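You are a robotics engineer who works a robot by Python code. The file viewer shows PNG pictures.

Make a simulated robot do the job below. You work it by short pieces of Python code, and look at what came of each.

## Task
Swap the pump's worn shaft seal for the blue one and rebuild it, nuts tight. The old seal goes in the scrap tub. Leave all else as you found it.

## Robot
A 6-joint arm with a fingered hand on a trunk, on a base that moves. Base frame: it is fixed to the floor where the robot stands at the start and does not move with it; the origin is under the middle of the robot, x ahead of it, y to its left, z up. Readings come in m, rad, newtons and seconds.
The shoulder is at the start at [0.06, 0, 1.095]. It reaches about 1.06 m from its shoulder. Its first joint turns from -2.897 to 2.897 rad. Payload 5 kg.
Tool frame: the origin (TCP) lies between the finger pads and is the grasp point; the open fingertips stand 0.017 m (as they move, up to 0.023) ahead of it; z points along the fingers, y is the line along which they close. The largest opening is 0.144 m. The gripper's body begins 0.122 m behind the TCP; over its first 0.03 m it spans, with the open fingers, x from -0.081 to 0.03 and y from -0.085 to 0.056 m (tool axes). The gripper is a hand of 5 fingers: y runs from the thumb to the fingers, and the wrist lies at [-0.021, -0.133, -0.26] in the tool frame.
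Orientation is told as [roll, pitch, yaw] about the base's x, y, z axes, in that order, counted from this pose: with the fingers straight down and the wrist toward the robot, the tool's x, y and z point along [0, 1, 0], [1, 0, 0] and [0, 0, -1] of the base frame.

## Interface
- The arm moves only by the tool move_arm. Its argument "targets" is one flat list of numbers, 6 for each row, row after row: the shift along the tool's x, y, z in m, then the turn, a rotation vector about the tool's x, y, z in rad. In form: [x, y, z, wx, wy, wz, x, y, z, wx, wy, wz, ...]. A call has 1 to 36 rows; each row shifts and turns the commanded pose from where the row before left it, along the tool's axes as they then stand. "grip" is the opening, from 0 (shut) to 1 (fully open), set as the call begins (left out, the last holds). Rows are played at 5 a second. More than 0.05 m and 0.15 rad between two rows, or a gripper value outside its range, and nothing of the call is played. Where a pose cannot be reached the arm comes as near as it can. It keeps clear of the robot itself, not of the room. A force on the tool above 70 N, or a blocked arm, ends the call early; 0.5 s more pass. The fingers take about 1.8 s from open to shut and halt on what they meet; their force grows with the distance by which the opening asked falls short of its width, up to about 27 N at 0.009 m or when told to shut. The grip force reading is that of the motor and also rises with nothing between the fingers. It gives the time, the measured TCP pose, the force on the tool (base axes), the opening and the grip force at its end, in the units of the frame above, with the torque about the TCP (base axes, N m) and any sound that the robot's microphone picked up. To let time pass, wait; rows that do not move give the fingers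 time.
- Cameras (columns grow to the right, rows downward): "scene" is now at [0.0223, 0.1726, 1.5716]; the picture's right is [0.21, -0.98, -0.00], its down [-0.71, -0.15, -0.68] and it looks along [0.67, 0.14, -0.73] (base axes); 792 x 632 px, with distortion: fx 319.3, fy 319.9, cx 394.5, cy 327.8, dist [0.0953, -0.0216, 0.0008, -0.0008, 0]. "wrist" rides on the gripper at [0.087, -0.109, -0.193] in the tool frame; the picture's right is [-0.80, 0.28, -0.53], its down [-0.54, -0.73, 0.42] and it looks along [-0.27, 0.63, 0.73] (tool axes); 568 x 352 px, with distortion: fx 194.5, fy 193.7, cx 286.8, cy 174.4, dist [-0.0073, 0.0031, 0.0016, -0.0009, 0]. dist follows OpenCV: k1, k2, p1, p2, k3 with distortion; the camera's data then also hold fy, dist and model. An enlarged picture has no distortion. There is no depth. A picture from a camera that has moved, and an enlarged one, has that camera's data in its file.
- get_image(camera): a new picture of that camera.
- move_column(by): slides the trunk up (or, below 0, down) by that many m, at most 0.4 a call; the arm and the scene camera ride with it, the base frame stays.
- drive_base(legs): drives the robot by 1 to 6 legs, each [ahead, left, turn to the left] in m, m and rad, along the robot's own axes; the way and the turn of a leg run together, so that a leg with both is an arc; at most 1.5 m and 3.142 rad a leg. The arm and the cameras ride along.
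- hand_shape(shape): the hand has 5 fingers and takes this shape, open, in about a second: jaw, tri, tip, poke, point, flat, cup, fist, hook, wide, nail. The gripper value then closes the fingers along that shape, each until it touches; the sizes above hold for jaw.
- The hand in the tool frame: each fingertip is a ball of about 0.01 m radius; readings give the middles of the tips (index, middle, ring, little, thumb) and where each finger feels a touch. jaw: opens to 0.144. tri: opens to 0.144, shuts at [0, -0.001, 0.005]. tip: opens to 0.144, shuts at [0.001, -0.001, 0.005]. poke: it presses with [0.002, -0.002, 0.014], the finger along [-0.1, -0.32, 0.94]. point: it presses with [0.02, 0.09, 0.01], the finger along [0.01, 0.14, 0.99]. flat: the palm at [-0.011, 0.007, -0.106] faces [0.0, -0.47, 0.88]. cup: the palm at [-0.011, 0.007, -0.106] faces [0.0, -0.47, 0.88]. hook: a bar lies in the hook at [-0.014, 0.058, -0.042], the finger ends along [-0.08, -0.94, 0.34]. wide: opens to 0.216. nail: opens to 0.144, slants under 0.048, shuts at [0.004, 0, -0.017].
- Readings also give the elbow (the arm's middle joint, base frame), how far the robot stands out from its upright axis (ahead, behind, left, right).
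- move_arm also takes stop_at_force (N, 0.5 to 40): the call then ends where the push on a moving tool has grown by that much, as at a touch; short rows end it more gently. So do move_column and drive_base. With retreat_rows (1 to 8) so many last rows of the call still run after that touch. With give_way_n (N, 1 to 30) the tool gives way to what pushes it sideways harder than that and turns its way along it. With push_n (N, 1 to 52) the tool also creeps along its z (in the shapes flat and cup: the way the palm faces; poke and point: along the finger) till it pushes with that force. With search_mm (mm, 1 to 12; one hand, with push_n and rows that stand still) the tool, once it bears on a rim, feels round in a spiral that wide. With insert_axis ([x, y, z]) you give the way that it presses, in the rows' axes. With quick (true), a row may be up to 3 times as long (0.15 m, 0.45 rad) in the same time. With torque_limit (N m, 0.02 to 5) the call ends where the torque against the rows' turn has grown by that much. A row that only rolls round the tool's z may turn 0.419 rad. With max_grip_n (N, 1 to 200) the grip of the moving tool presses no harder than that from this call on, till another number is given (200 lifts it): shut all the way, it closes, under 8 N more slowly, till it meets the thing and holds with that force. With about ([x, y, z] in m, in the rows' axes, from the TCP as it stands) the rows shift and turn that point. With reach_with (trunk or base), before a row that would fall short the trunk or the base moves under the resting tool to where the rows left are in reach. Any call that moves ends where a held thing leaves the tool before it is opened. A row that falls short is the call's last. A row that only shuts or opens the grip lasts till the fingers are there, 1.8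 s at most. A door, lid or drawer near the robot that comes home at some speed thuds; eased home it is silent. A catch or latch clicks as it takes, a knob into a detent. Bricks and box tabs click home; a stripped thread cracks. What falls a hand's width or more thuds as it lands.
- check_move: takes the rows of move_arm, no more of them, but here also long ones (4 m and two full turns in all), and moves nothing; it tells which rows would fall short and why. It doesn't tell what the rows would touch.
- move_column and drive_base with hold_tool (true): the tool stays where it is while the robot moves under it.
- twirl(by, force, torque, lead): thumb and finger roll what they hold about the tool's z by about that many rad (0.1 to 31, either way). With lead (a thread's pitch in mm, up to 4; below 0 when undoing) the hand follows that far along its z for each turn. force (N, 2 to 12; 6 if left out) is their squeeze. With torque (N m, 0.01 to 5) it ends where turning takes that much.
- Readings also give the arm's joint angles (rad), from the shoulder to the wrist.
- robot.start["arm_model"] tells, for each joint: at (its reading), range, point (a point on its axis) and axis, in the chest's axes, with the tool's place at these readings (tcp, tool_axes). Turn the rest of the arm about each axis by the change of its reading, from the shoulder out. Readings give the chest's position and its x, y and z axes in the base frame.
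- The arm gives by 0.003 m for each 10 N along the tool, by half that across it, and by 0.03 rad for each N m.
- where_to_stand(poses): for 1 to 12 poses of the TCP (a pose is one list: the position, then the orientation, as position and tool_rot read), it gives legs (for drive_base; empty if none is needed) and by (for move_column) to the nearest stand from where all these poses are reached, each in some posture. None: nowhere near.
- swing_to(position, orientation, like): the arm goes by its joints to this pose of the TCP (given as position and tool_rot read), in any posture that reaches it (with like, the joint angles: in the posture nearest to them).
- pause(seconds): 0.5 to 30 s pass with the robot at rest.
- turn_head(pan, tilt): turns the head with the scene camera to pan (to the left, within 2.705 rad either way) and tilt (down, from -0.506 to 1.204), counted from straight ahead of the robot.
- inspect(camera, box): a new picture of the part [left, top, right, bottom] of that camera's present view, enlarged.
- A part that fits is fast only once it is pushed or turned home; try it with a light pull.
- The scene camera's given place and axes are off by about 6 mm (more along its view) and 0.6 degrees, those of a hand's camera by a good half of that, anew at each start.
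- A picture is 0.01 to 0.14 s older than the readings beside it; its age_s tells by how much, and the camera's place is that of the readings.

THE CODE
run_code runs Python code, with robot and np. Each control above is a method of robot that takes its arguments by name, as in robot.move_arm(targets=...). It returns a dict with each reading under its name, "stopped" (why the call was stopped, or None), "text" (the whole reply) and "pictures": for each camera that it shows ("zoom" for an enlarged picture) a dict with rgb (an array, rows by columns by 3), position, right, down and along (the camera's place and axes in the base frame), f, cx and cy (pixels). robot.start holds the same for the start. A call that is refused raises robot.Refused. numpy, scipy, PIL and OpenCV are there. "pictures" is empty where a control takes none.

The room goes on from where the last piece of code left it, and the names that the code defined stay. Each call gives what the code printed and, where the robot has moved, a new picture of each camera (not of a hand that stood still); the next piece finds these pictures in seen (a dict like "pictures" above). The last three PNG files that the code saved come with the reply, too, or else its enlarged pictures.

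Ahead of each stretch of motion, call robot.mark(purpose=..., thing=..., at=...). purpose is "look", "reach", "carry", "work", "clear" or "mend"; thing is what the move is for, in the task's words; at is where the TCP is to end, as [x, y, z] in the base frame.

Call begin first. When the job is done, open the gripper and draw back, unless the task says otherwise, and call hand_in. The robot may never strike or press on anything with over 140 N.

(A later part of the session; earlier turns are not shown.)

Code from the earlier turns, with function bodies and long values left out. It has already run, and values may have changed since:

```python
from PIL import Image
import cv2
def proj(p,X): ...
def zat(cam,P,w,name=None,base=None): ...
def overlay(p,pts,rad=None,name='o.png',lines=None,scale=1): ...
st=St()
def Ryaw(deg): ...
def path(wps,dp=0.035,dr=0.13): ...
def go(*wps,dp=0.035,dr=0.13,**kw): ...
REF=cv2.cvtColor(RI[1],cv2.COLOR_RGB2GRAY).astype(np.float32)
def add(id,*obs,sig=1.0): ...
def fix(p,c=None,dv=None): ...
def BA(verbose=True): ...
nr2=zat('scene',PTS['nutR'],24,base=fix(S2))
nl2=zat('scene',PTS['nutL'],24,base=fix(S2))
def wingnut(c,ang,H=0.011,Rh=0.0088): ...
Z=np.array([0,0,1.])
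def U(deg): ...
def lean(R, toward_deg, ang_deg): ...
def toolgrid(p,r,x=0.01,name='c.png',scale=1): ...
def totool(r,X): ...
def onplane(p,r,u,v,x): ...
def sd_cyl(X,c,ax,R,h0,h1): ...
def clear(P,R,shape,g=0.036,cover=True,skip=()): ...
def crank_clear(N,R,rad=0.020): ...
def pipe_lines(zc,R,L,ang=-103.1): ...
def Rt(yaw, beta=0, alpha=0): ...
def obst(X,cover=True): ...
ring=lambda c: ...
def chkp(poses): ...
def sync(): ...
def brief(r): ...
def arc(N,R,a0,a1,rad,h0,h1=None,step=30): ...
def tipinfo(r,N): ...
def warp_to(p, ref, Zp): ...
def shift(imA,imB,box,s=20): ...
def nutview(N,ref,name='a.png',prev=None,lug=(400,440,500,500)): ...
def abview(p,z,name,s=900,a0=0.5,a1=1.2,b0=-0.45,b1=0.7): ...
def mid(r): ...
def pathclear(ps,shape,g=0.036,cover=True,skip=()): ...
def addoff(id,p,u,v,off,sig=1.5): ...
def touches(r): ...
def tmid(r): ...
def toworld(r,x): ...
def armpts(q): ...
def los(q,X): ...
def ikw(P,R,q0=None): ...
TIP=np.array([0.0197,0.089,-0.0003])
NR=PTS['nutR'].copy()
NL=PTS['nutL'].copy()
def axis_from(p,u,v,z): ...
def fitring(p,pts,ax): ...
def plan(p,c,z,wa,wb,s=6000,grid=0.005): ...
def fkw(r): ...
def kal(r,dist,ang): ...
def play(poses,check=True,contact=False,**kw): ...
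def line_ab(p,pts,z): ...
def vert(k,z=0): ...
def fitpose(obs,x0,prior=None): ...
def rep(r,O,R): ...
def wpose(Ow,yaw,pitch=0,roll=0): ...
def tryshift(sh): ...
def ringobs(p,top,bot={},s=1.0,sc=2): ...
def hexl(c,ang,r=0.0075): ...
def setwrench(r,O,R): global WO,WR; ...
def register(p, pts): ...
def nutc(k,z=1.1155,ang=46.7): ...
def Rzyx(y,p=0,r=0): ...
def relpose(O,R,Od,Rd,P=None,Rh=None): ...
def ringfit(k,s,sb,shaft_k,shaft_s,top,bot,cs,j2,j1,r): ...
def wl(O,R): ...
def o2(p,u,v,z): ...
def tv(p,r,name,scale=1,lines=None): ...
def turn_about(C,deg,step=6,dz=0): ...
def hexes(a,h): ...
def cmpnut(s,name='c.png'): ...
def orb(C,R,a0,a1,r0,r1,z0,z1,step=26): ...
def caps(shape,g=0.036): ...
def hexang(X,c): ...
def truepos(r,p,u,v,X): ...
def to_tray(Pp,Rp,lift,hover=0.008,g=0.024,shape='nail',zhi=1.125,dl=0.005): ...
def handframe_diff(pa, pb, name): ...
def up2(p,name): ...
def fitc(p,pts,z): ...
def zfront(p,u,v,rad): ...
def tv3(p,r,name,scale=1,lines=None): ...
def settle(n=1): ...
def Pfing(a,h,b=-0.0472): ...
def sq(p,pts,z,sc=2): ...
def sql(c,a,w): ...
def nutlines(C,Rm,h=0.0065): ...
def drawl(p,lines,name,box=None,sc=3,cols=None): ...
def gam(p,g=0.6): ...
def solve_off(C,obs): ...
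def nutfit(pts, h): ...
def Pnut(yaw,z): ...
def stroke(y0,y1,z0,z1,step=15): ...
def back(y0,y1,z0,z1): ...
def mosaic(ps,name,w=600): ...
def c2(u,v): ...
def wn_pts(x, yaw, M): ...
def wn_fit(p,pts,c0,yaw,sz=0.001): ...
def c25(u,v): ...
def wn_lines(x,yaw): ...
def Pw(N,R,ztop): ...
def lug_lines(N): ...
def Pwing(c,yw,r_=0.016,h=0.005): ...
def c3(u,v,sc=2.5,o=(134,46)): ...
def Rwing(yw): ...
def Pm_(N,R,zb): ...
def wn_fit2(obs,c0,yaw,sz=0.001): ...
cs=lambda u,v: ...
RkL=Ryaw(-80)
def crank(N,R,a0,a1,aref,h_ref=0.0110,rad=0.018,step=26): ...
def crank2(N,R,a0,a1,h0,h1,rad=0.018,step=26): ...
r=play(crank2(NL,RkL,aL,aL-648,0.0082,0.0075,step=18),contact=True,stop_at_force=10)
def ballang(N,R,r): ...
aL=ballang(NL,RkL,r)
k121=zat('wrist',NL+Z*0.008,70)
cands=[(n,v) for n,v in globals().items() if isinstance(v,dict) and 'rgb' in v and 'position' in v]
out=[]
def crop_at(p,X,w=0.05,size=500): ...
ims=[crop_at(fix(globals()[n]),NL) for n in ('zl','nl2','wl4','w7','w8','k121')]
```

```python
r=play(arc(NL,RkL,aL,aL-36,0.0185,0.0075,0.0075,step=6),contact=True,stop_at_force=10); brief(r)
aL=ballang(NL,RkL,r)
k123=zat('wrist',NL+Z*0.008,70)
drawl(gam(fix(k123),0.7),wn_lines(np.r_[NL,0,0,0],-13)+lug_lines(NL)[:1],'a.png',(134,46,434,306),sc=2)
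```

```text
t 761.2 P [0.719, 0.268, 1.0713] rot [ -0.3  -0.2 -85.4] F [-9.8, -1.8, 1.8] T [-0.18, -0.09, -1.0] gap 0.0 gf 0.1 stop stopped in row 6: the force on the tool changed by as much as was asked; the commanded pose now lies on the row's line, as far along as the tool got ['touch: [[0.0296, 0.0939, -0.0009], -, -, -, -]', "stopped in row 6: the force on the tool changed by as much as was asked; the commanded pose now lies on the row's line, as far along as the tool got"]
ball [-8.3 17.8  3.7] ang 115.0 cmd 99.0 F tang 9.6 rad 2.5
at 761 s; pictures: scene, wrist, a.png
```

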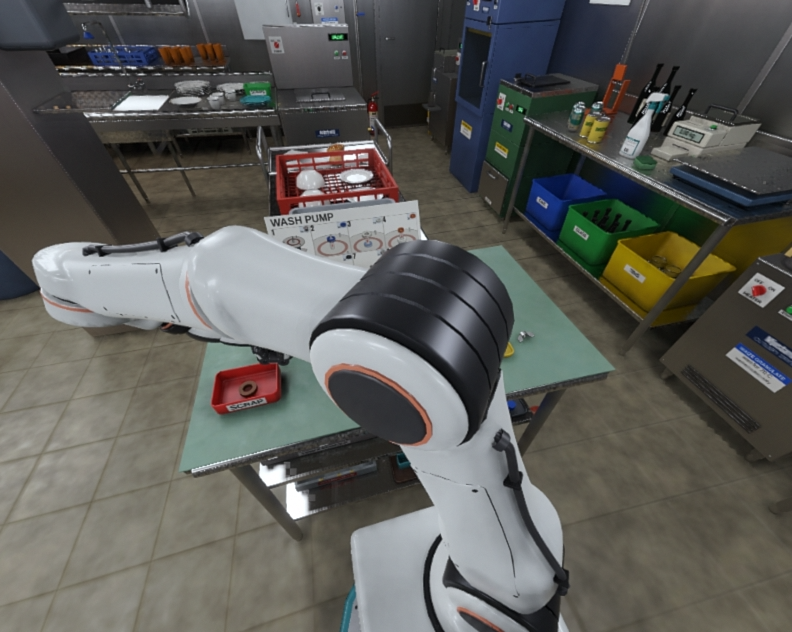

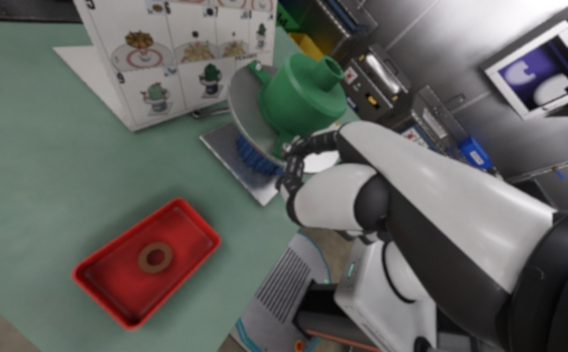

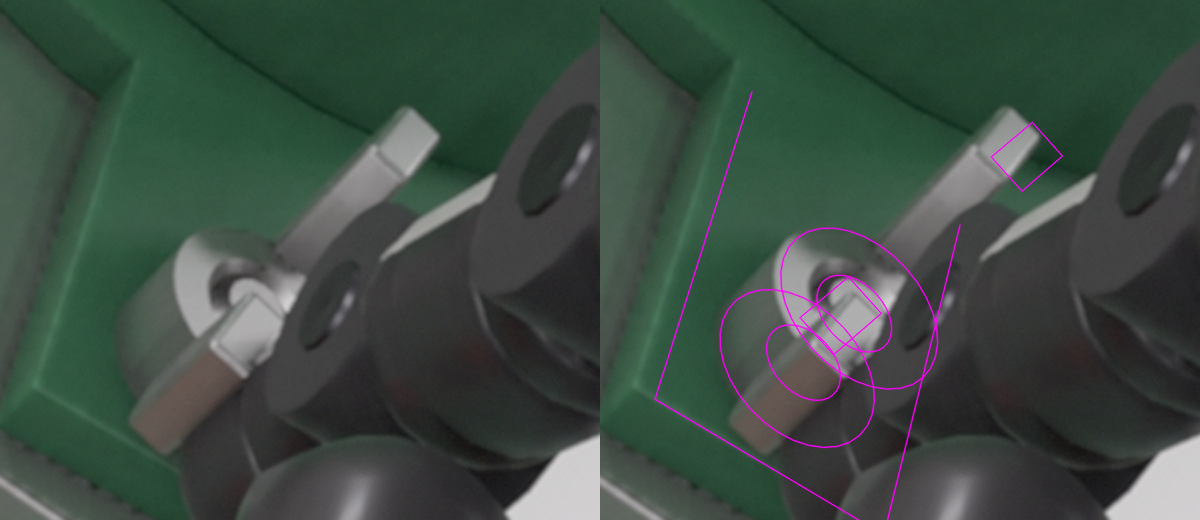

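```python
robot.mark(purpose='clear',thing='left wing nut',at=[float(x) for x in st.P+Z*0.04])
st.R=Ryaw(-83.6); Pa=st.P.copy()
r=go((Pa+0.008*U(195),st.R,0.008),(Pa+0.011*U(195)+Z*0.04,st.R,0.014),contact=True); brief(r); print(st.err); sync()
RkR=Ryaw(-5)
aS=-64+15   # between the wings (at 26 and -154 degrees)
Pst=arc(NR,RkR,aS+1,aS,0.019,0.045)[0][0]
robot.mark(purpose='reach',thing='right wing nut',at=[float(x) for x in Pst-Z*0.033])
def ballpose(X,R): return np.array(X)-R@TIP
ps=path([(ballpose([0.69,0.13,1.135],Ryaw(-65)),Ryaw(-65),0.035),(ballpose([0.665,0.04,1.135],Ryaw(-35)),Ryaw(-35),0.035),(Pst+Z*0.008,RkR,0.03),(Pst-Z*0.012,RkR,0.012)])
print(len(ps),pathclear(ps,'point'),chkp(ps))
q=np.array(st.r['joint angles'])
for P,R in ps[::2]:
    q=ikw(P,R,q)[0]; print(np.round(q,2))
```

```text
t 762.8 P [0.7114, 0.2671, 1.1108] rot [ -0.5   0.  -83.3] F [-0.6, 0.1, 0.3] T [0.01, 0.02, -0.01] gap 0.1362 gf 0.1 stop None []
[ 0.0029  0.0029 -0.0048]
15 (0.0152, 'pipe') would fall short: row 8, 9, 10, 11, 12, 13, 14, 15 (row 8: the arm would meet the robot's body; short by 0.016 m and 0.052 rad; another posture of the arm reaches the last pose; with reach_with the robot looks for a place from which the rows are in reach)
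[-0.87  0.07  0.    1.76 -1.22  1.96  1.41]
[-0.87 -0.21  0.    2.01 -1.2   1.82  1.29]
[-0.77 -0.43  0.    2.19 -1.14  1.62  1.12]
[-0.58 -0.64  0.    2.33 -1.    1.39  0.82]
[-0.25 -0.73  0.    2.38 -0.68  1.11  0.36]
[ 0.09 -0.64  0.    2.35 -0.22  0.92 -0.28]
[ 0.33 -0.47  0.    2.25  0.14  0.94 -0.92]
[ 0.33 -0.46  0.    2.3   0.18  0.89 -0.93]
at 763 s; pictures: scene, wrist
```

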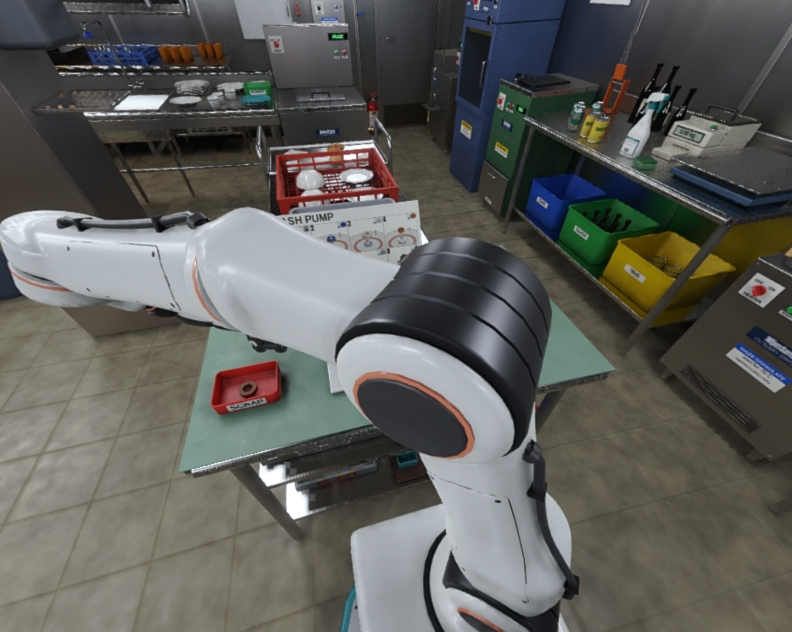

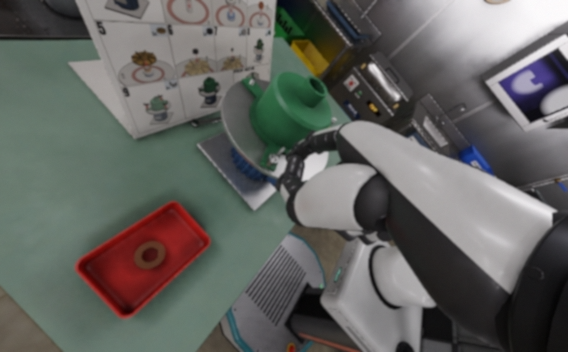

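```python
ps=path([(ballpose([0.765,0.16,1.17],Ryaw(-72)),Ryaw(-72),0.03),(ballpose([0.785,0.09,1.195],Ryaw(-42)),Ryaw(-42),0.035),(ballpose([0.765,0.0,1.19],Ryaw(-12)),Ryaw(-12),0.035),(Pst+np.array([0.004,0,0.04]),RkR,0.03),(Pst-Z*0.012,RkR,0.016)])
print(len(ps),[clear(P,R,'point') for P,R in ps],chkp(ps))
if chkp(ps).startswith('every') and pathclear(ps,'point')[0]>0.01:
    r=play(ps,contact=True); brief(r); print(st.err)
    s124=zat('scene',NL+Z*0.008,22); s125=zat('scene',NR+Z*0.008,22)
    Image.fromarray(np.hstack([crop_at(fix(nl2),NL),crop_at(fix(s124),NL),crop_at(fix(s125),NR)])).save('a.png')
```

```text
20 [(0.0408, 'cover'), (0.037, 'cover'), (0.0431, 'cover'), (0.0391, 'cover'), (0.0407, 'cover'), (0.0311, 'inlet'), (0.0253, 'inlet'), (0.0247, 'inlet'), (0.0226, 'inlet'), (0.0216, 'inlet'), (0.0207, 'inlet'), (0.0265, 'inlet'), (0.0391, 'inlet'), (0.0396, 'cover'), (0.0349, 'cover'), (0.037, 'pipe'), (0.0278, 'pipe'), (0.0205, 'pipe'), (0.016, 'pipe'), (0.0152, 'pipe')] every row is in reach
t 767.9 P [0.6345, -0.0493, 1.1031] rot [ 0.2 -0.2 -5.1] F [0.2, 0.0, -1.1] T [0.0, -0.02, -0.02] gap 0.1362 gf 0.0 stop None []
[ 0.001  -0.0011  0.0018]
at 768 s; pictures: scene, wrist, a.png
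```

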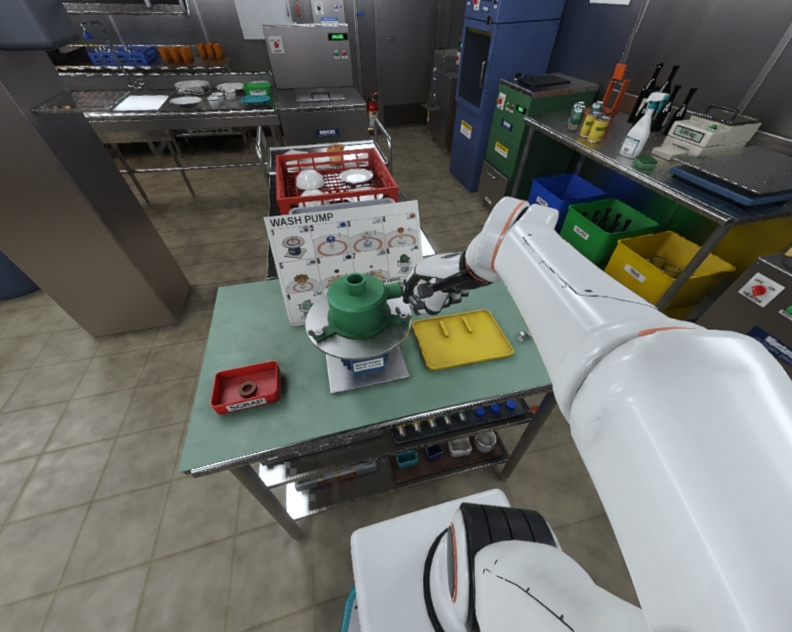

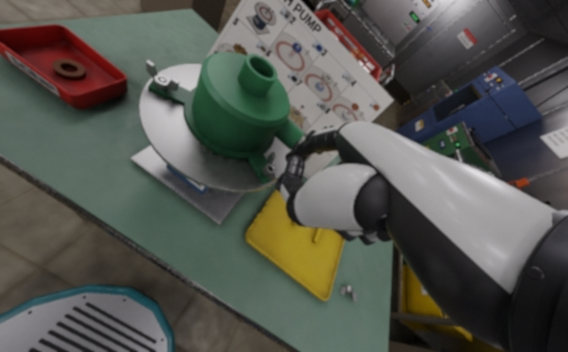

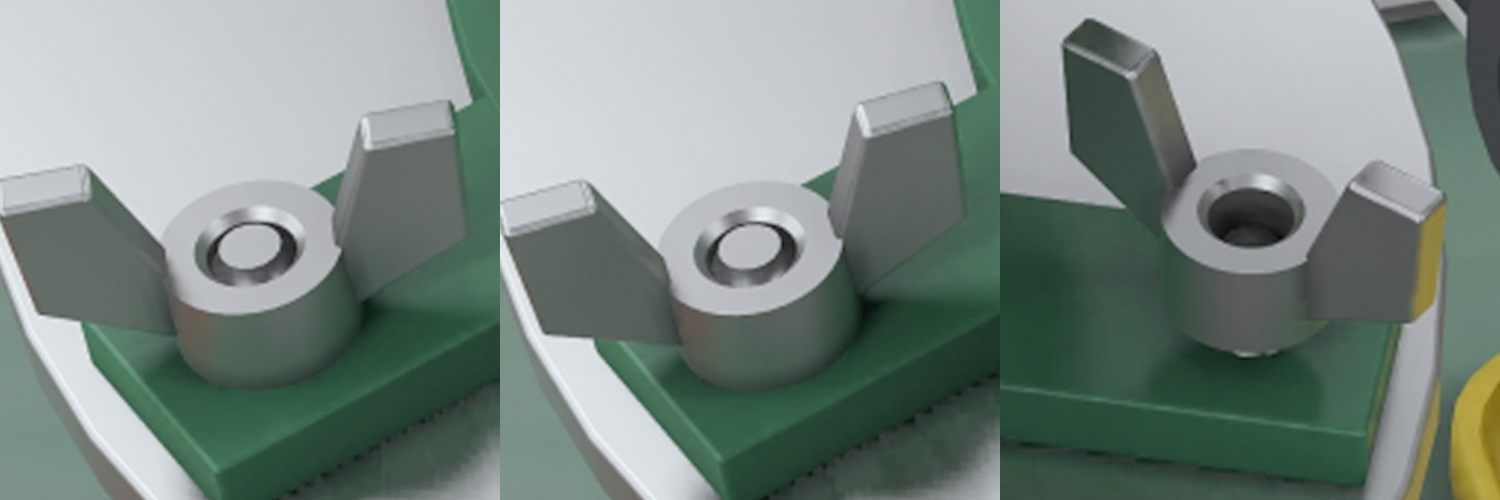

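```python
robot.mark(purpose='work',thing='spin the right wing nut down',at=[float(x) for x in arc(NR,RkR,121,120,0.018,0.006)[0][0]])
P1=arc(NR,RkR,aS+1,aS,0.019,0.011)[0][0]
ps=path([(P1+Z*0.007,RkR,0.008),(P1,RkR,0.007)])+crank2(NR,RkR,aS,aS-858,0.0105,0.0078)
print(len(ps))
r=play(ps,contact=True); brief(r); aR=aS-858
r=play(crank2(NR,RkR,aR,aR-468,0.0078,0.0062),contact=True); brief(r); aR-=468; print(st.err)
ballang(NR,RkR,r); print(aR)
s126=zat('scene',NR+Z*0.008,22)
k126=zat('wrist',NR+Z*0.008,70)
Image.fromarray(np.hstack([crop_at(fix(s125),NR),crop_at(fix(s126),NR),crop_at(fix(k126),NR)])).save('a.png')
```

```text
36
t 775.5 P [0.6043, -0.0333, 1.0767] rot [-0.1 -0.2 -5.6] F [-0.5, -2.7, -1.2] T [0.0, 0.04, -0.31] gap 0.1362 gf 0.1 stop None ['touch: [[0.0252, 0.0946, -0.0009], -, -, -, -]']
t 780.2 P [0.6307, -0.0179, 1.0739] rot [ 0.   0.1 -4.8] F [-2.5, 1.6, -0.8] T [-0.03, 0.06, 0.15] gap 0.0001 gf 0.0 stop None ['touch: [[0.0143, 0.0944, -0.002], -, -, -, -]']
[ 0.0021 -0.0004 -0.0006]
ball [10.7 18.5  6.7] ang 60.0 cmd 65.0 F tang 3.0 rad 0.1
-1375
at 780 s; pictures: scene, wrist, a.png
```

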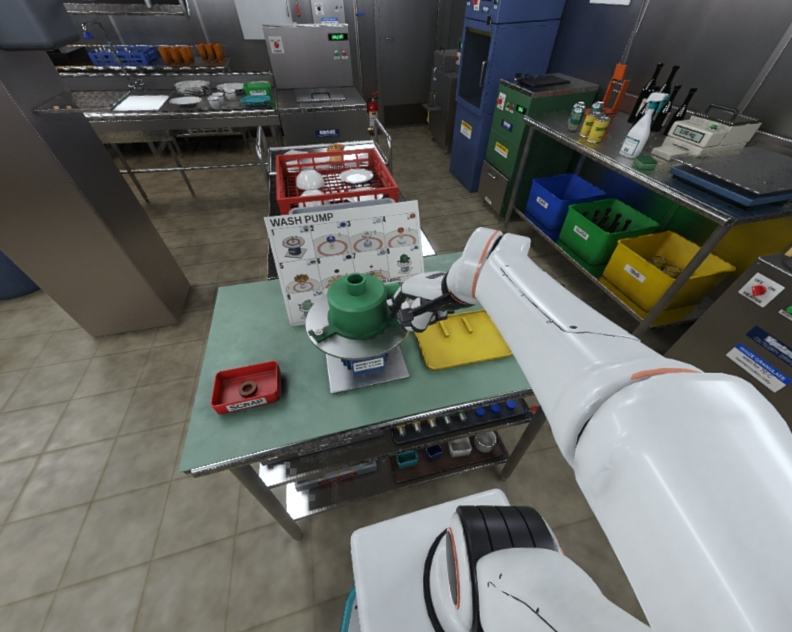

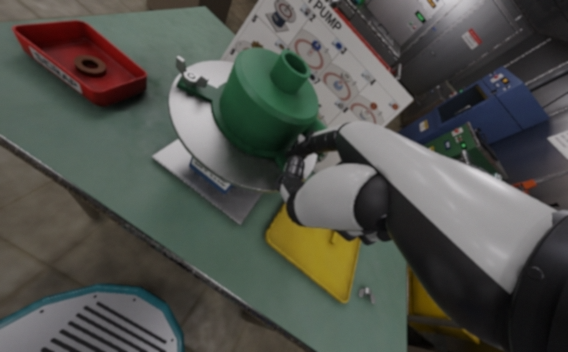

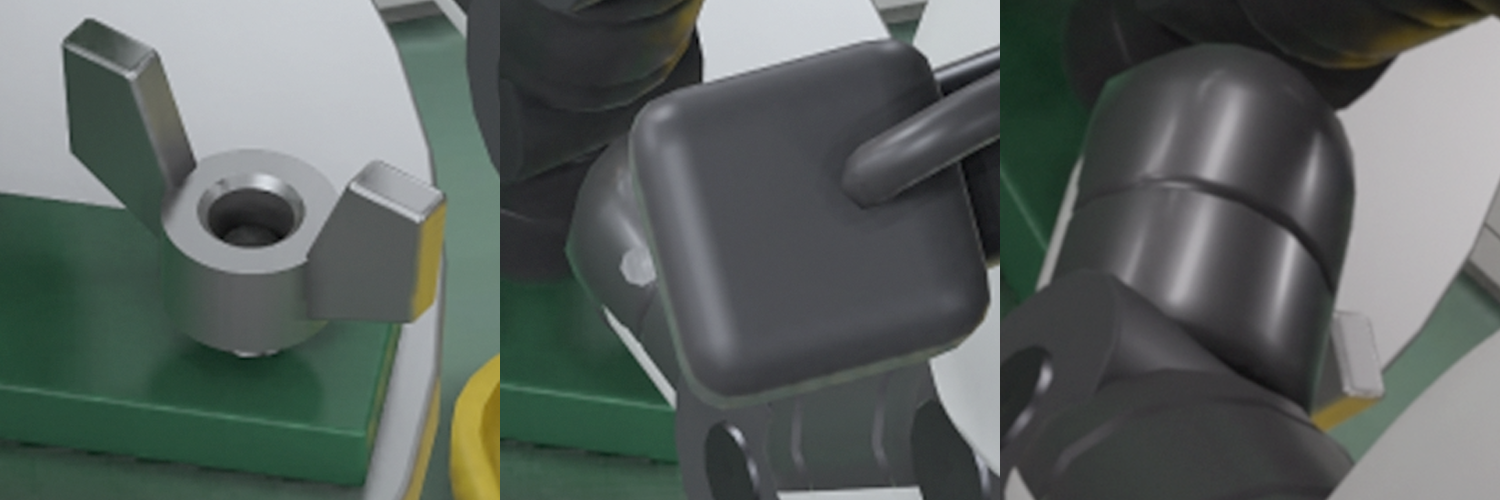

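```python
r=play(crank2(NR,RkR,aR,aR-612,0.0062,0.0056,step=17),contact=True,stop_at_force=11); brief(r); print(st.err)
aR2=ballang(NR,RkR,r)
s127=zat('scene',NR+Z*0.008,22)
k127=zat('wrist',NR+Z*0.008,70)
refR=[n for n,v in cands if (lambda uv,H,W,d: 0<uv[0]<W and 0<uv[1]<H and v['f']/d>3000)(proj(v,NR)[0],*v['rgb'].shape[:2],np.linalg.norm(np.array(v['position'])-NR))]
print(refR)
Image.fromarray(np.hstack([crop_at(fix(globals()[refR[0]]),NR),crop_at(fix(s127),NR),crop_at(fix(k127),NR)])).save('a.png')
```

```text
t 784.6 P [0.6049, -0.0338, 1.0741] rot [-0.4 -0.2 -7.5] F [-1.0, -6.8, -0.7] T [-0.04, 0.08, -0.75] gap 0.1362 gf 0.0 stop stopped in row 18: the force on the tool changed by as much as was asked; the commanded pose now lies on the row's line, as far along as the tool got ['touch: [[0.0266, 0.0943, 0.004], -, -, -, -]', "stopped in row 18: the force on the tool changed by as much as was asked; the commanded pose now lies on the row's line, as far along as the tool got"]
[ 0.0017 -0.      0.0002]
ball [-17.6  -4.5   5.8] ang -166.0 cmd 180.0 F tang 6.3 rad 2.6
['zr', 'nr2', 's4', 'w4', 's5', 'w5', 's6', 's7', 'wR', 'inl9', 'wR10', 'cvR0', 'cvR1', 's17b', 'Fb', 's18b', 's19b', 's20b', 's21b', 's22b', 's23', 's24', 's25', 's29b', 'sR', 'fR', 'gR', 'k109', 's109', 'k110', 's110', 'k111', 's111', 'k112']
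at 785 s; pictures: scene, wrist, a.png
```

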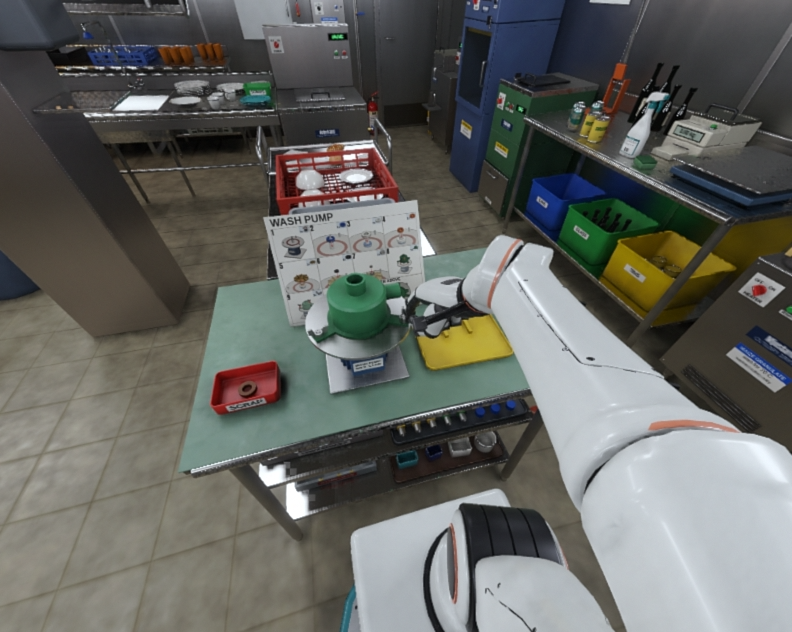

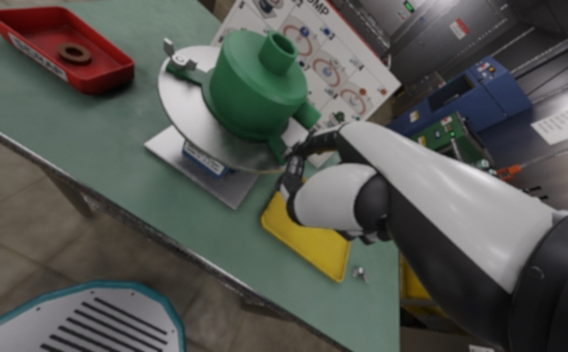

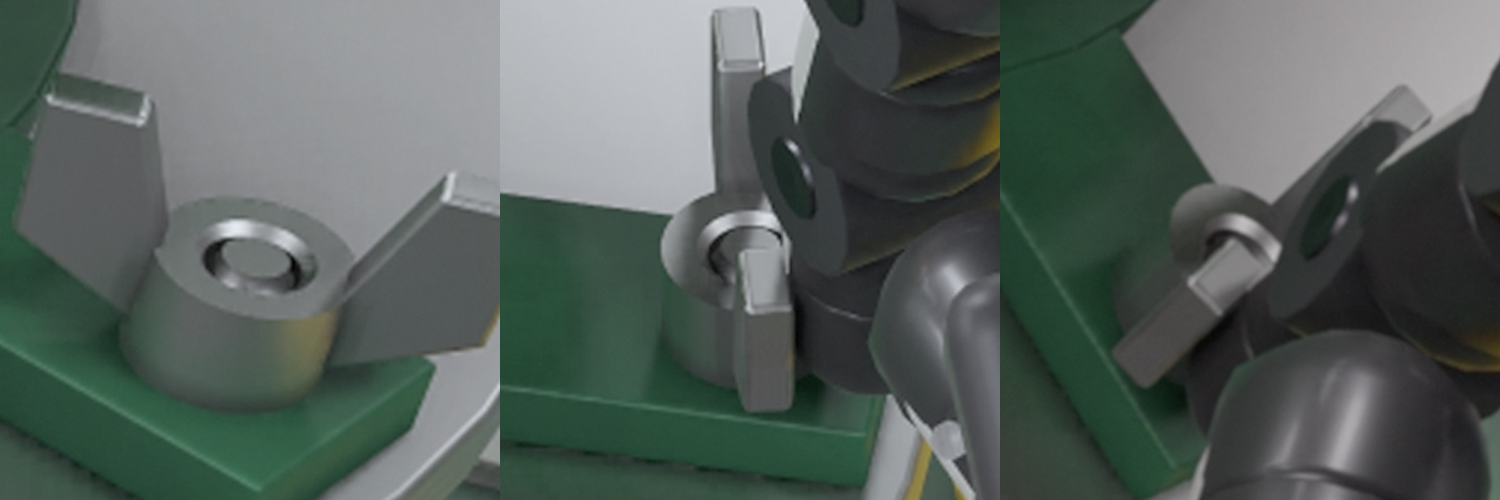

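```python
r=play(arc(NR,RkR,180,138,0.0185,0.0056,0.0056,step=6),contact=True,stop_at_force=12); brief(r)
aR2=ballang(NR,RkR,r)
s128=zat('scene',NR+Z*0.008,22)
Image.fromarray(np.hstack([crop_at(fix(nr2),NR),crop_at(fix(s127),NR),crop_at(fix(s128),NR)])).save('a.png')
```

```text
t 786.7 P [0.6044, -0.0296, 1.0746] rot [ -0.9  -0.4 -10.8] F [-7.9, -10.0, 0.0] T [-0.07, -0.02, -0.96] gap 0.0001 gf 0.1 stop stopped in row 7: the force on the tool changed by as much as was asked; the commanded pose now lies on the row's line, as far along as the tool got ['touch: [[0.0269, 0.0955, 0.0052], -, -, -, -]', "stopped in row 7: the force on the tool changed by as much as was asked; the commanded pose now lies on the row's line, as far along as the tool got"]
ball [-18.3  -2.3   5.9] ang -173.0 cmd 166.0 F tang 8.9 rad 9.1
at 787 s; pictures: scene, wrist, a.png
```

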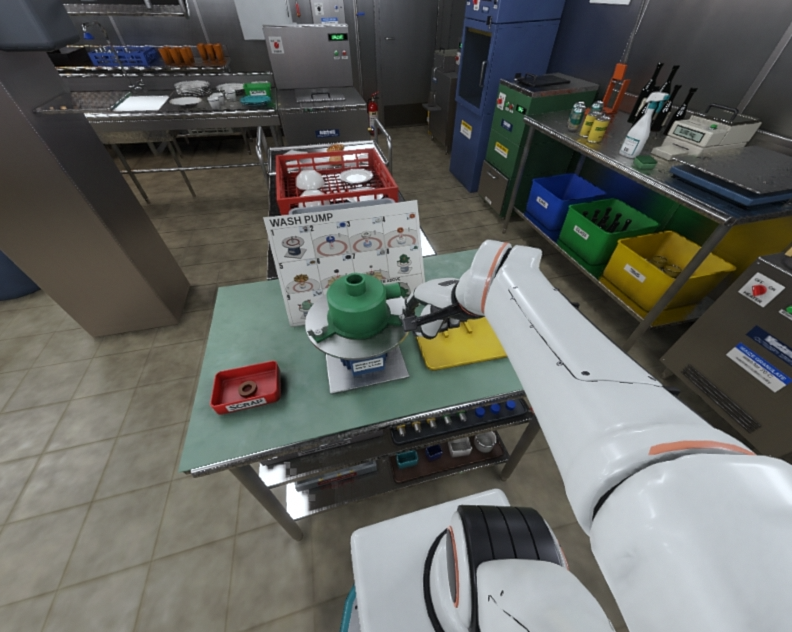

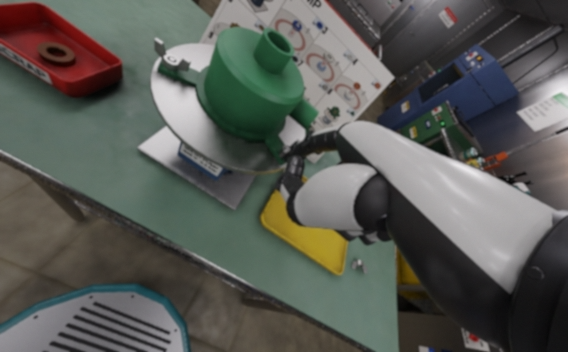

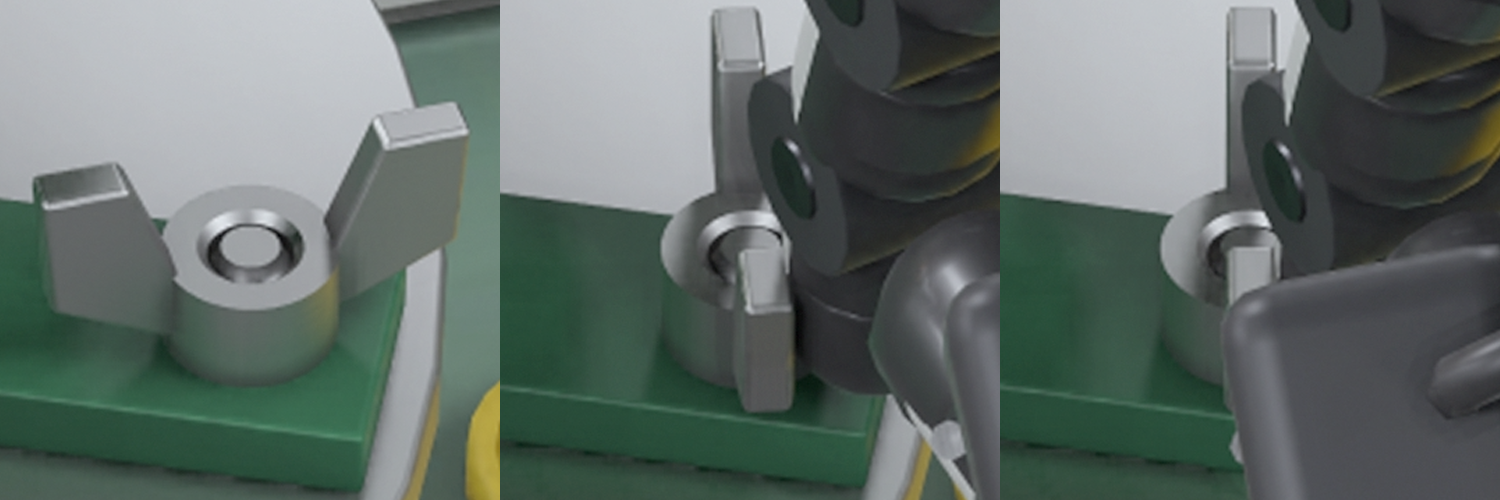

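```python
robot.mark(purpose='clear',thing='right wing nut',at=[float(x) for x in st.P+Z*0.04])
st.R=Ryaw(-8.8); Pa=st.P.copy()
r=go((Pa+0.009*U(250),st.R,0.009),(Pa+0.012*U(250)+Z*0.04,st.R,0.014),contact=True); brief(r); print(st.err); sync()
axd=U(-9); HB=np.array([0.6397,-0.3658,0.9083]); Rf=Ryaw(-9)
B0=HB-0.0025*axd+Z*(0.0088+0.0098)
robot.mark(purpose='mend',thing='fallen wing nut, to stand it up',at=[float(x) for x in ballpose(B0,Rf)])
ps=path([(ballpose([0.68,-0.13,1.12],Rf),Rf,0.035),(ballpose(B0+np.array([0,0.03,0.08]),Rf),Rf,0.045),(ballpose(B0+Z*0.022,Rf),Rf,0.025),(ballpose(B0+Z*0.009,Rf),Rf,0.006)])
print(len(ps),pathclear(ps,'point'),chkp(ps))
r=play(ps,contact=True); brief(r); print(st.err,r['fingertips'][0])
Xb=toworld(r,np.array(r['fingertips'][0])); print((Xb-B0)*1000)
def lying_lines(HB,ax,roll):
    w=np.cross(Z,-ax); n=np.cross(-ax,w); w,n=w*np.cos(roll)+n*np.sin(roll),n*np.cos(roll)-w*np.sin(roll)
    if n[2]<0: n=-n
    th=np.linspace(0,2*np.pi,33); L=[]
    for h in (0,0.011): L.append(HB-ax*h+0.0088*(np.outer(np.cos(th),w)+np.outer(np.sin(th),n)))
    for s_ in (1,-1): L.append([HB-ax*h+s_*r_*w+0.00215*n for r_,h in ((0.0085,0.002),(0.0214,0.0096),(0.0214,0.024),(0.0133,0.024),(0.0085,0.011))])
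    return L
s129=zat('scene',HB,36); k129=zat('wrist',HB,80)
LL=lying_lines(HB,axd,np.radians(17.5))
overlay(gam(fix(s129),0.7),[Xb],0.0098,'b.png',lines=LL,scale=1)
overlay(gam(fix(k129),0.7),[Xb],0.0098,'a.png',lines=LL,scale=2)
```

```text
t 788.0 P [0.6026, -0.0373, 1.1131] rot [-0.7 -0.5 -9. ] F [-1.0, 0.3, -0.2] T [0.01, -0.01, 0.05] gap 0.0001 gf 0.0 stop None []
[ 0.0036  0.0032 -0.0008]
15 (0.0261, 'table') would fall short: row 2, 3, 4, 5, 6, 7, 8, 9, 10, 11, 12 (row 2: the arm would meet the robot's body; short by 0.014 m and 0.0 rad; another posture of the arm reaches the last pose; with reach_with the robot looks for a place from which the rows are in reach)
Traceback (most recent call last):
  File "code258", line 10, in <module>
    r=play(ps,contact=True); brief(r); print(st.err,r['fingertips'][0])
  File "code69", line 14, in play
    if not t.startswith('every row'): raise RuntimeError(t)
                                      ^^^^^^^^^^^^^^^^^^^^^
RuntimeError: would fall short: row 2, 3, 4, 5, 6, 7, 8, 9, 10, 11, 12 (row 2: the arm would meet the robot's body; short by 0.014 m and 0.0 rad; another posture of the arm reaches the last pose; with reach_with the robot looks for a place from which the rows are in reach)
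at 788 s; pictures: scene, wrist
```

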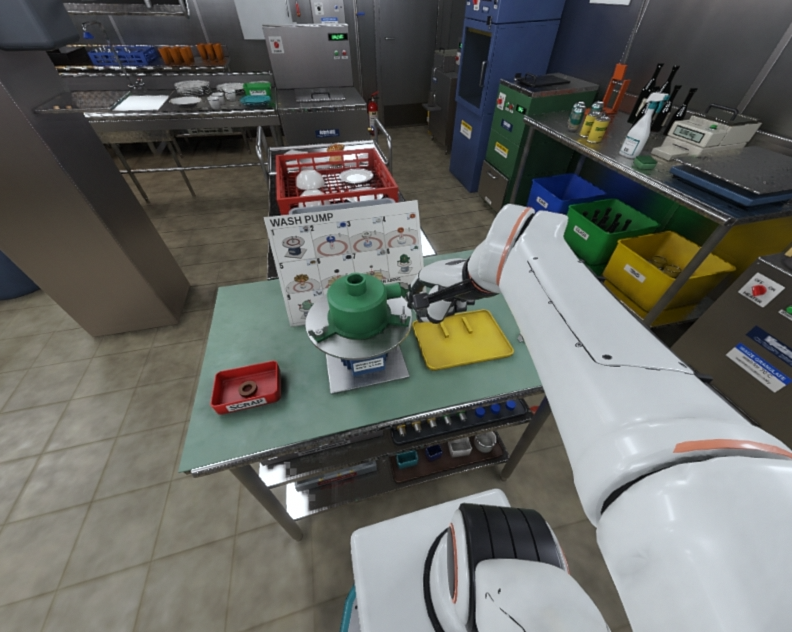

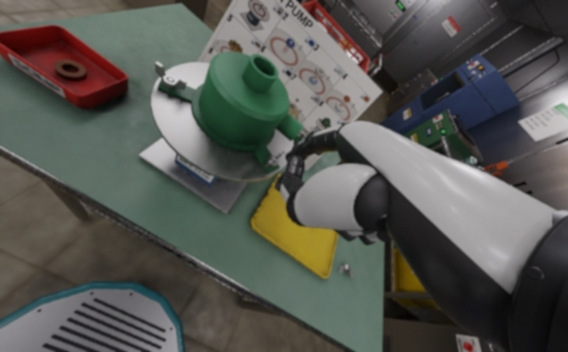

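```python
ps=path([(ballpose([0.725,-0.085,1.13],Rf),Rf,0.035),(ballpose([0.745,-0.2,1.10],Rf),Rf,0.045),(ballpose(B0+np.array([0.05,0.025,0.075]),Rf),Rf,0.045),(ballpose(B0+Z*0.022+np.array([0.004,0,0]),Rf),Rf,0.025),(ballpose(B0+Z*0.009,Rf),Rf,0.006)])
print(len(ps),pathclear(ps,'point'),chkp(ps))
r=play(ps,contact=True); brief(r); print(st.err,r['fingertips'][0])
Xb=toworld(r,np.array(r['fingertips'][0])); print((Xb-B0)*1000)
def lying_lines(HB,ax,roll):
    w=np.cross(Z,-ax); n=np.cross(-ax,w); w,n=w*np.cos(roll)+n*np.sin(roll),n*np.cos(roll)-w*np.sin(roll)
    if n[2]<0: n=-n
    th=np.linspace(0,2*np.pi,33); L=[]
    for h in (0,0.011): L.append(HB-ax*h+0.0088*(np.outer(np.cos(th),w)+np.outer(np.sin(th),n)))
    for s_ in (1,-1): L.append([HB-ax*h+s_*r_*w+0.00215*n for r_,h in ((0.0085,0.002),(0.0214,0.0096),(0.0214,0.024),(0.0133,0.024),(0.0085,0.011))])
    return L
s129=zat('scene',HB,36); k129=zat('wrist',HB,80)
LL=lying_lines(HB,axd,np.radians(17.5))
overlay(gam(fix(s129),0.7),[Xb],0.0098,'b.png',lines=LL,scale=1)
overlay(gam(fix(k129),0.7),[Xb],0.0098,'a.png',lines=LL,scale=2)
```

```text
16 (0.0261, 'table') every row is in reach
t 792.2 P [0.5471, -0.3703, 0.9381] rot [ 0.1  0.2 -8.9] F [-0.4, 0.7, -0.6] T [-0.02, -0.02, 0.0] gap 0.0001 gf 0.0 stop None []
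[0.0009 0.0006 0.0025] [0.0197, 0.089, 0.0002]
[ 0.8483  0.7423 10.7527]
at 792 s; pictures: scene, wrist, b.png, a.png
```

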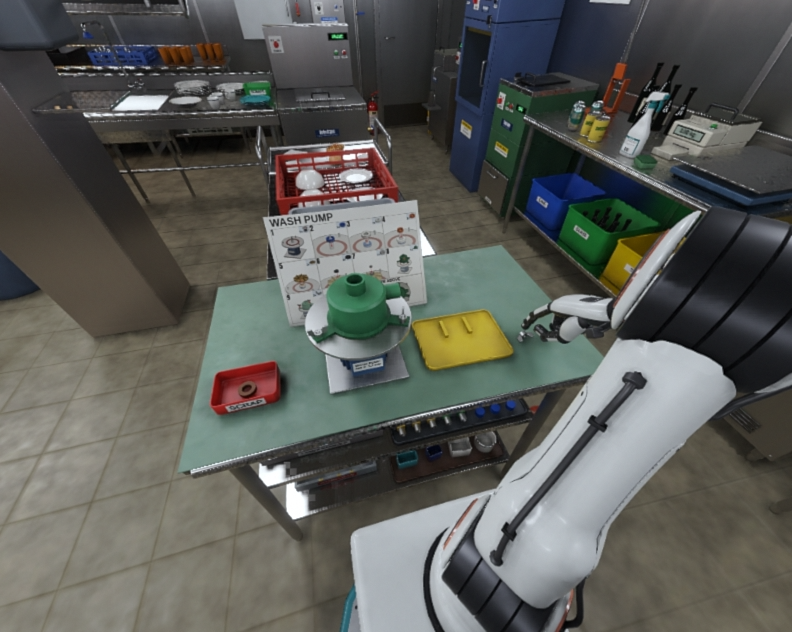

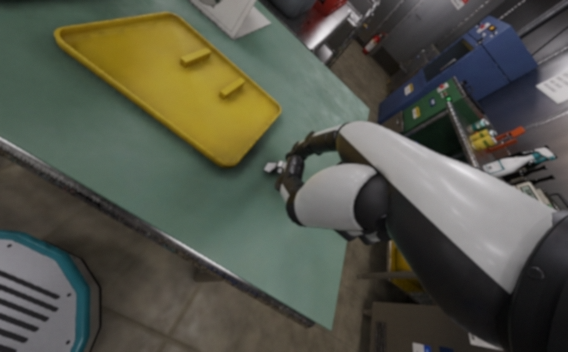

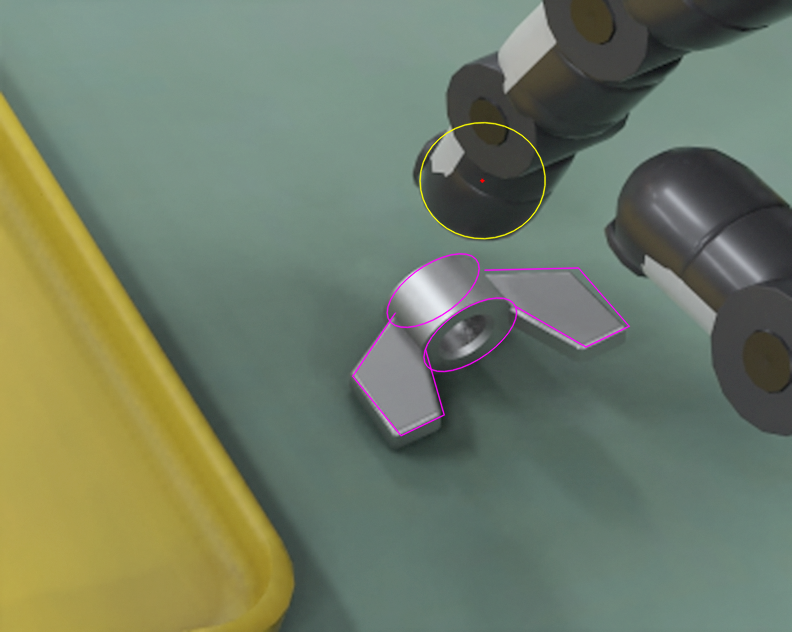

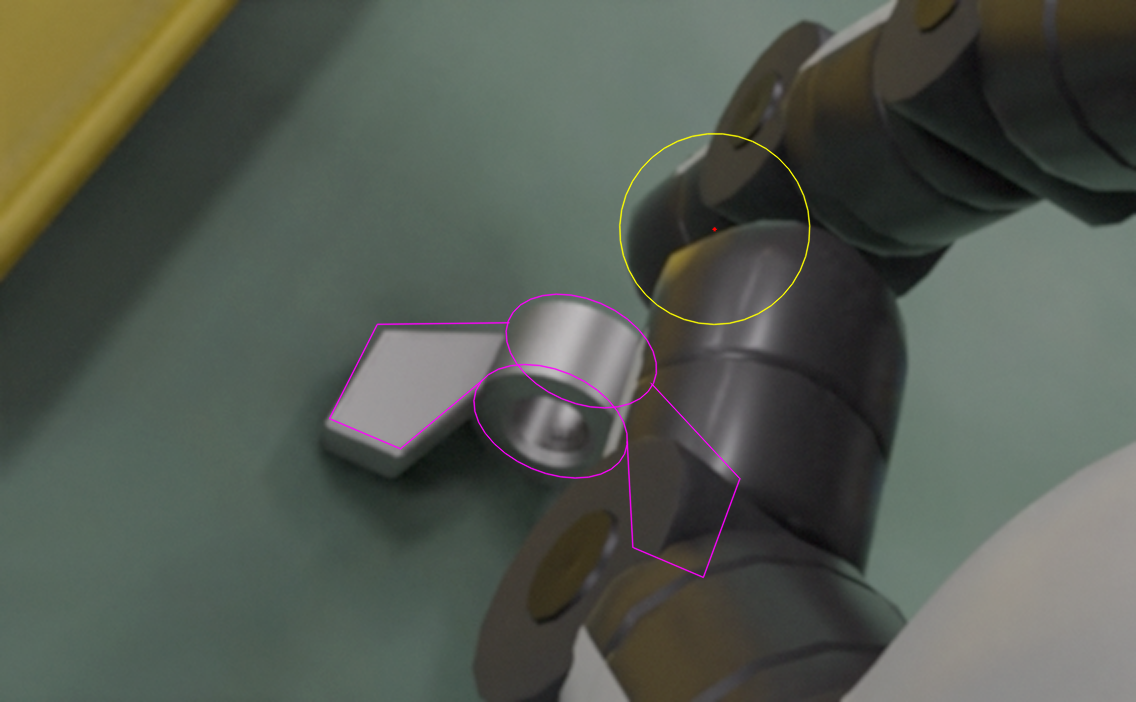

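```python
P1=st.P+np.array([-0.0011,-0.0005,-0.006])
r=go((P1,Rf,0.003),(P1-Z*0.0075,Rf,0.0011),contact=True,stop_at_force=2.2); brief(r); print(st.err,r['fingertips'][0])
Xb=toworld(r,np.array(r['fingertips'][0])); print((Xb-B0)*1000)
s130=zat('scene',HB,36); k130=zat('wrist',HB,80)
overlay(gam(fix(s130),0.7),[Xb],0.0098,'b.png',lines=LL,scale=1)
overlay(gam(fix(k130),0.7),[Xb],0.0098,'a.png',lines=LL,scale=2)
```

```text
t 795.0 P [0.5448, -0.3701, 0.925] rot [ 0.   0.1 -8.9] F [0.0, -0.6, 1.2] T [-0.01, -0.09, 0.04] gap 0.1364 gf 0.1 stop stopped in row 10: the force on the tool changed by as much as was asked; the commanded pose now lies on the row's line, as far along as the tool got ['touch: [[0.0201, 0.0892, 0.0083], -, -, -, -]', "stopped in row 10: the force on the tool changed by as much as was asked; the commanded pose now lies on the row's line, as far along as the tool got"]
[-0.0003  0.0013  0.    ] [0.0195, 0.0893, -0.0002]
[-1.1907  0.789  -1.8786]
at 795 s; pictures: scene, wrist, b.png, a.png
```

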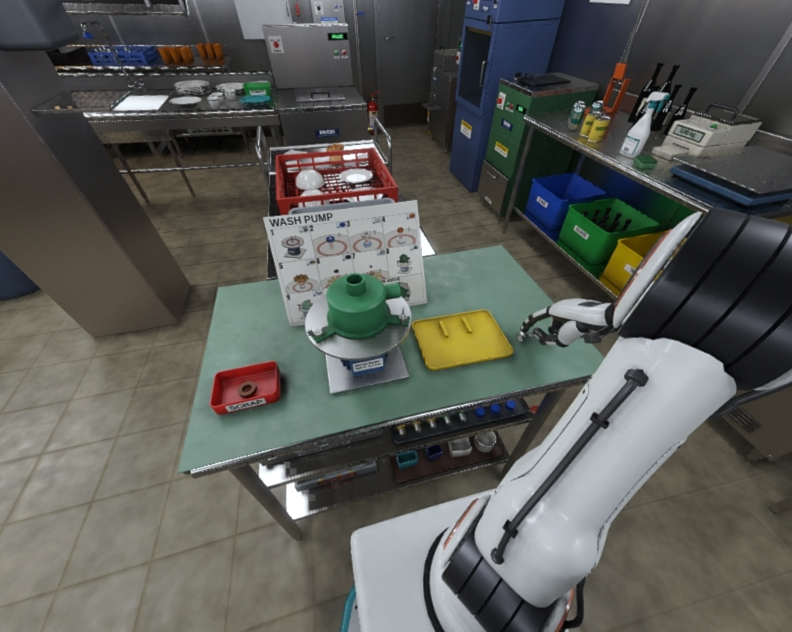

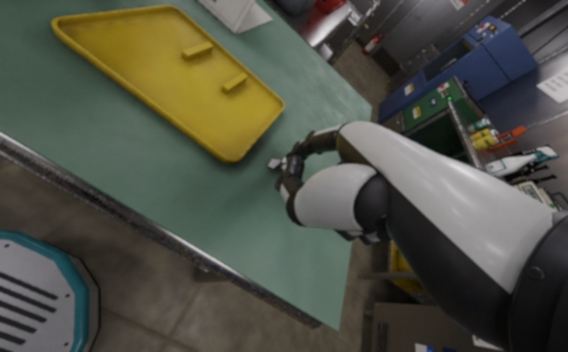

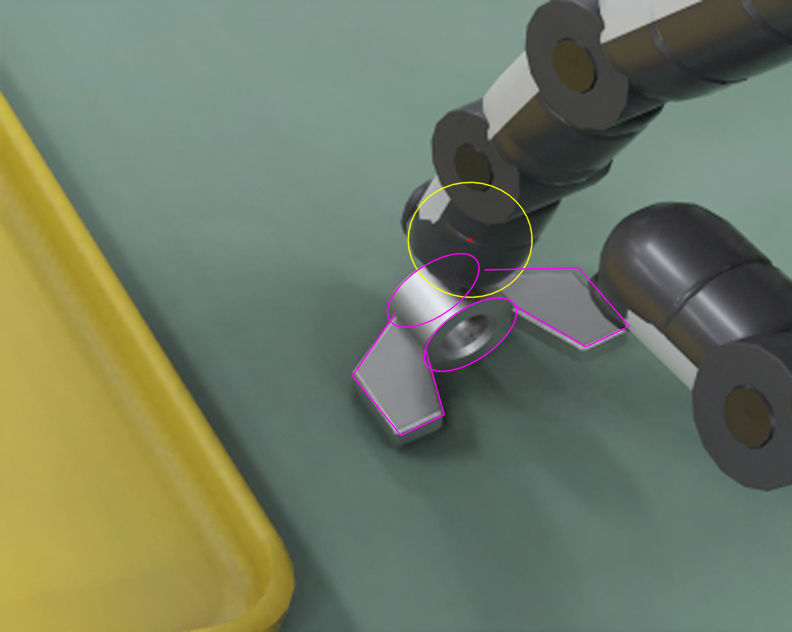

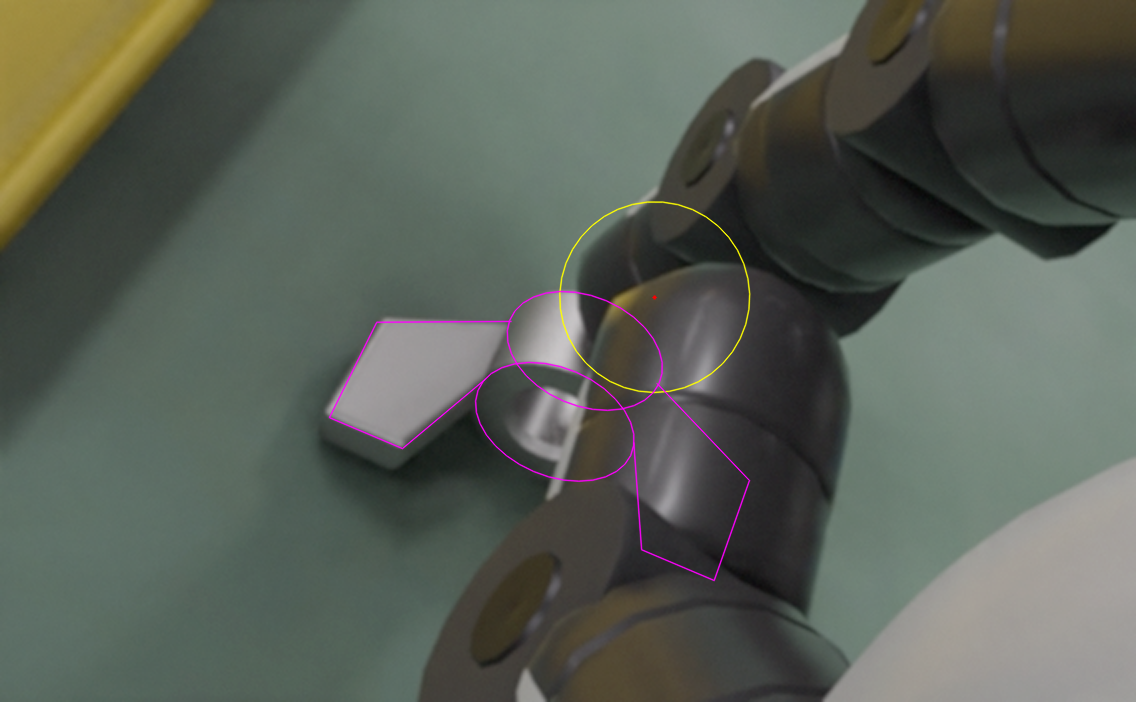

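```python
Pq=st.P.copy()
ps=[(Pq-Z*0.0006+axd*0.001,Rf)]+[(Pq+axd*d-Z*0.0008,Rf) for d in (0.003,0.0055,0.008,0.0105)]
r=play(ps,contact=True); brief(r); print(st.err,r['fingertips'][0])
Xb=toworld(r,np.array(r['fingertips'][0])); print((Xb-B0)*1000)
s131=zat('scene',HB,36); k131=zat('wrist',HB,80)
overlay(gam(fix(s131),0.7),[Xb],0.0098,'b.png',lines=LL,scale=1)
overlay(gam(fix(k131),0.7),[Xb],0.0098,'a.png',lines=LL,scale=2)
```

```text
t 796.5 P [0.5557, -0.374, 0.9243] rot [ 0.1  0.1 -8.9] F [-0.3, 0.3, -0.2] T [0.0, -0.14, 0.0] gap 0.0002 gf 0.0 stop None ['touch: [[0.0201, 0.085, 0.0077], -, -, -, -]']
[ 0.0002 -0.0009  0.0001] [0.0203, 0.09, 0.0007]
[10.5229 -2.4271 -3.4394]
at 797 s; pictures: scene, wrist, b.png, a.png
```

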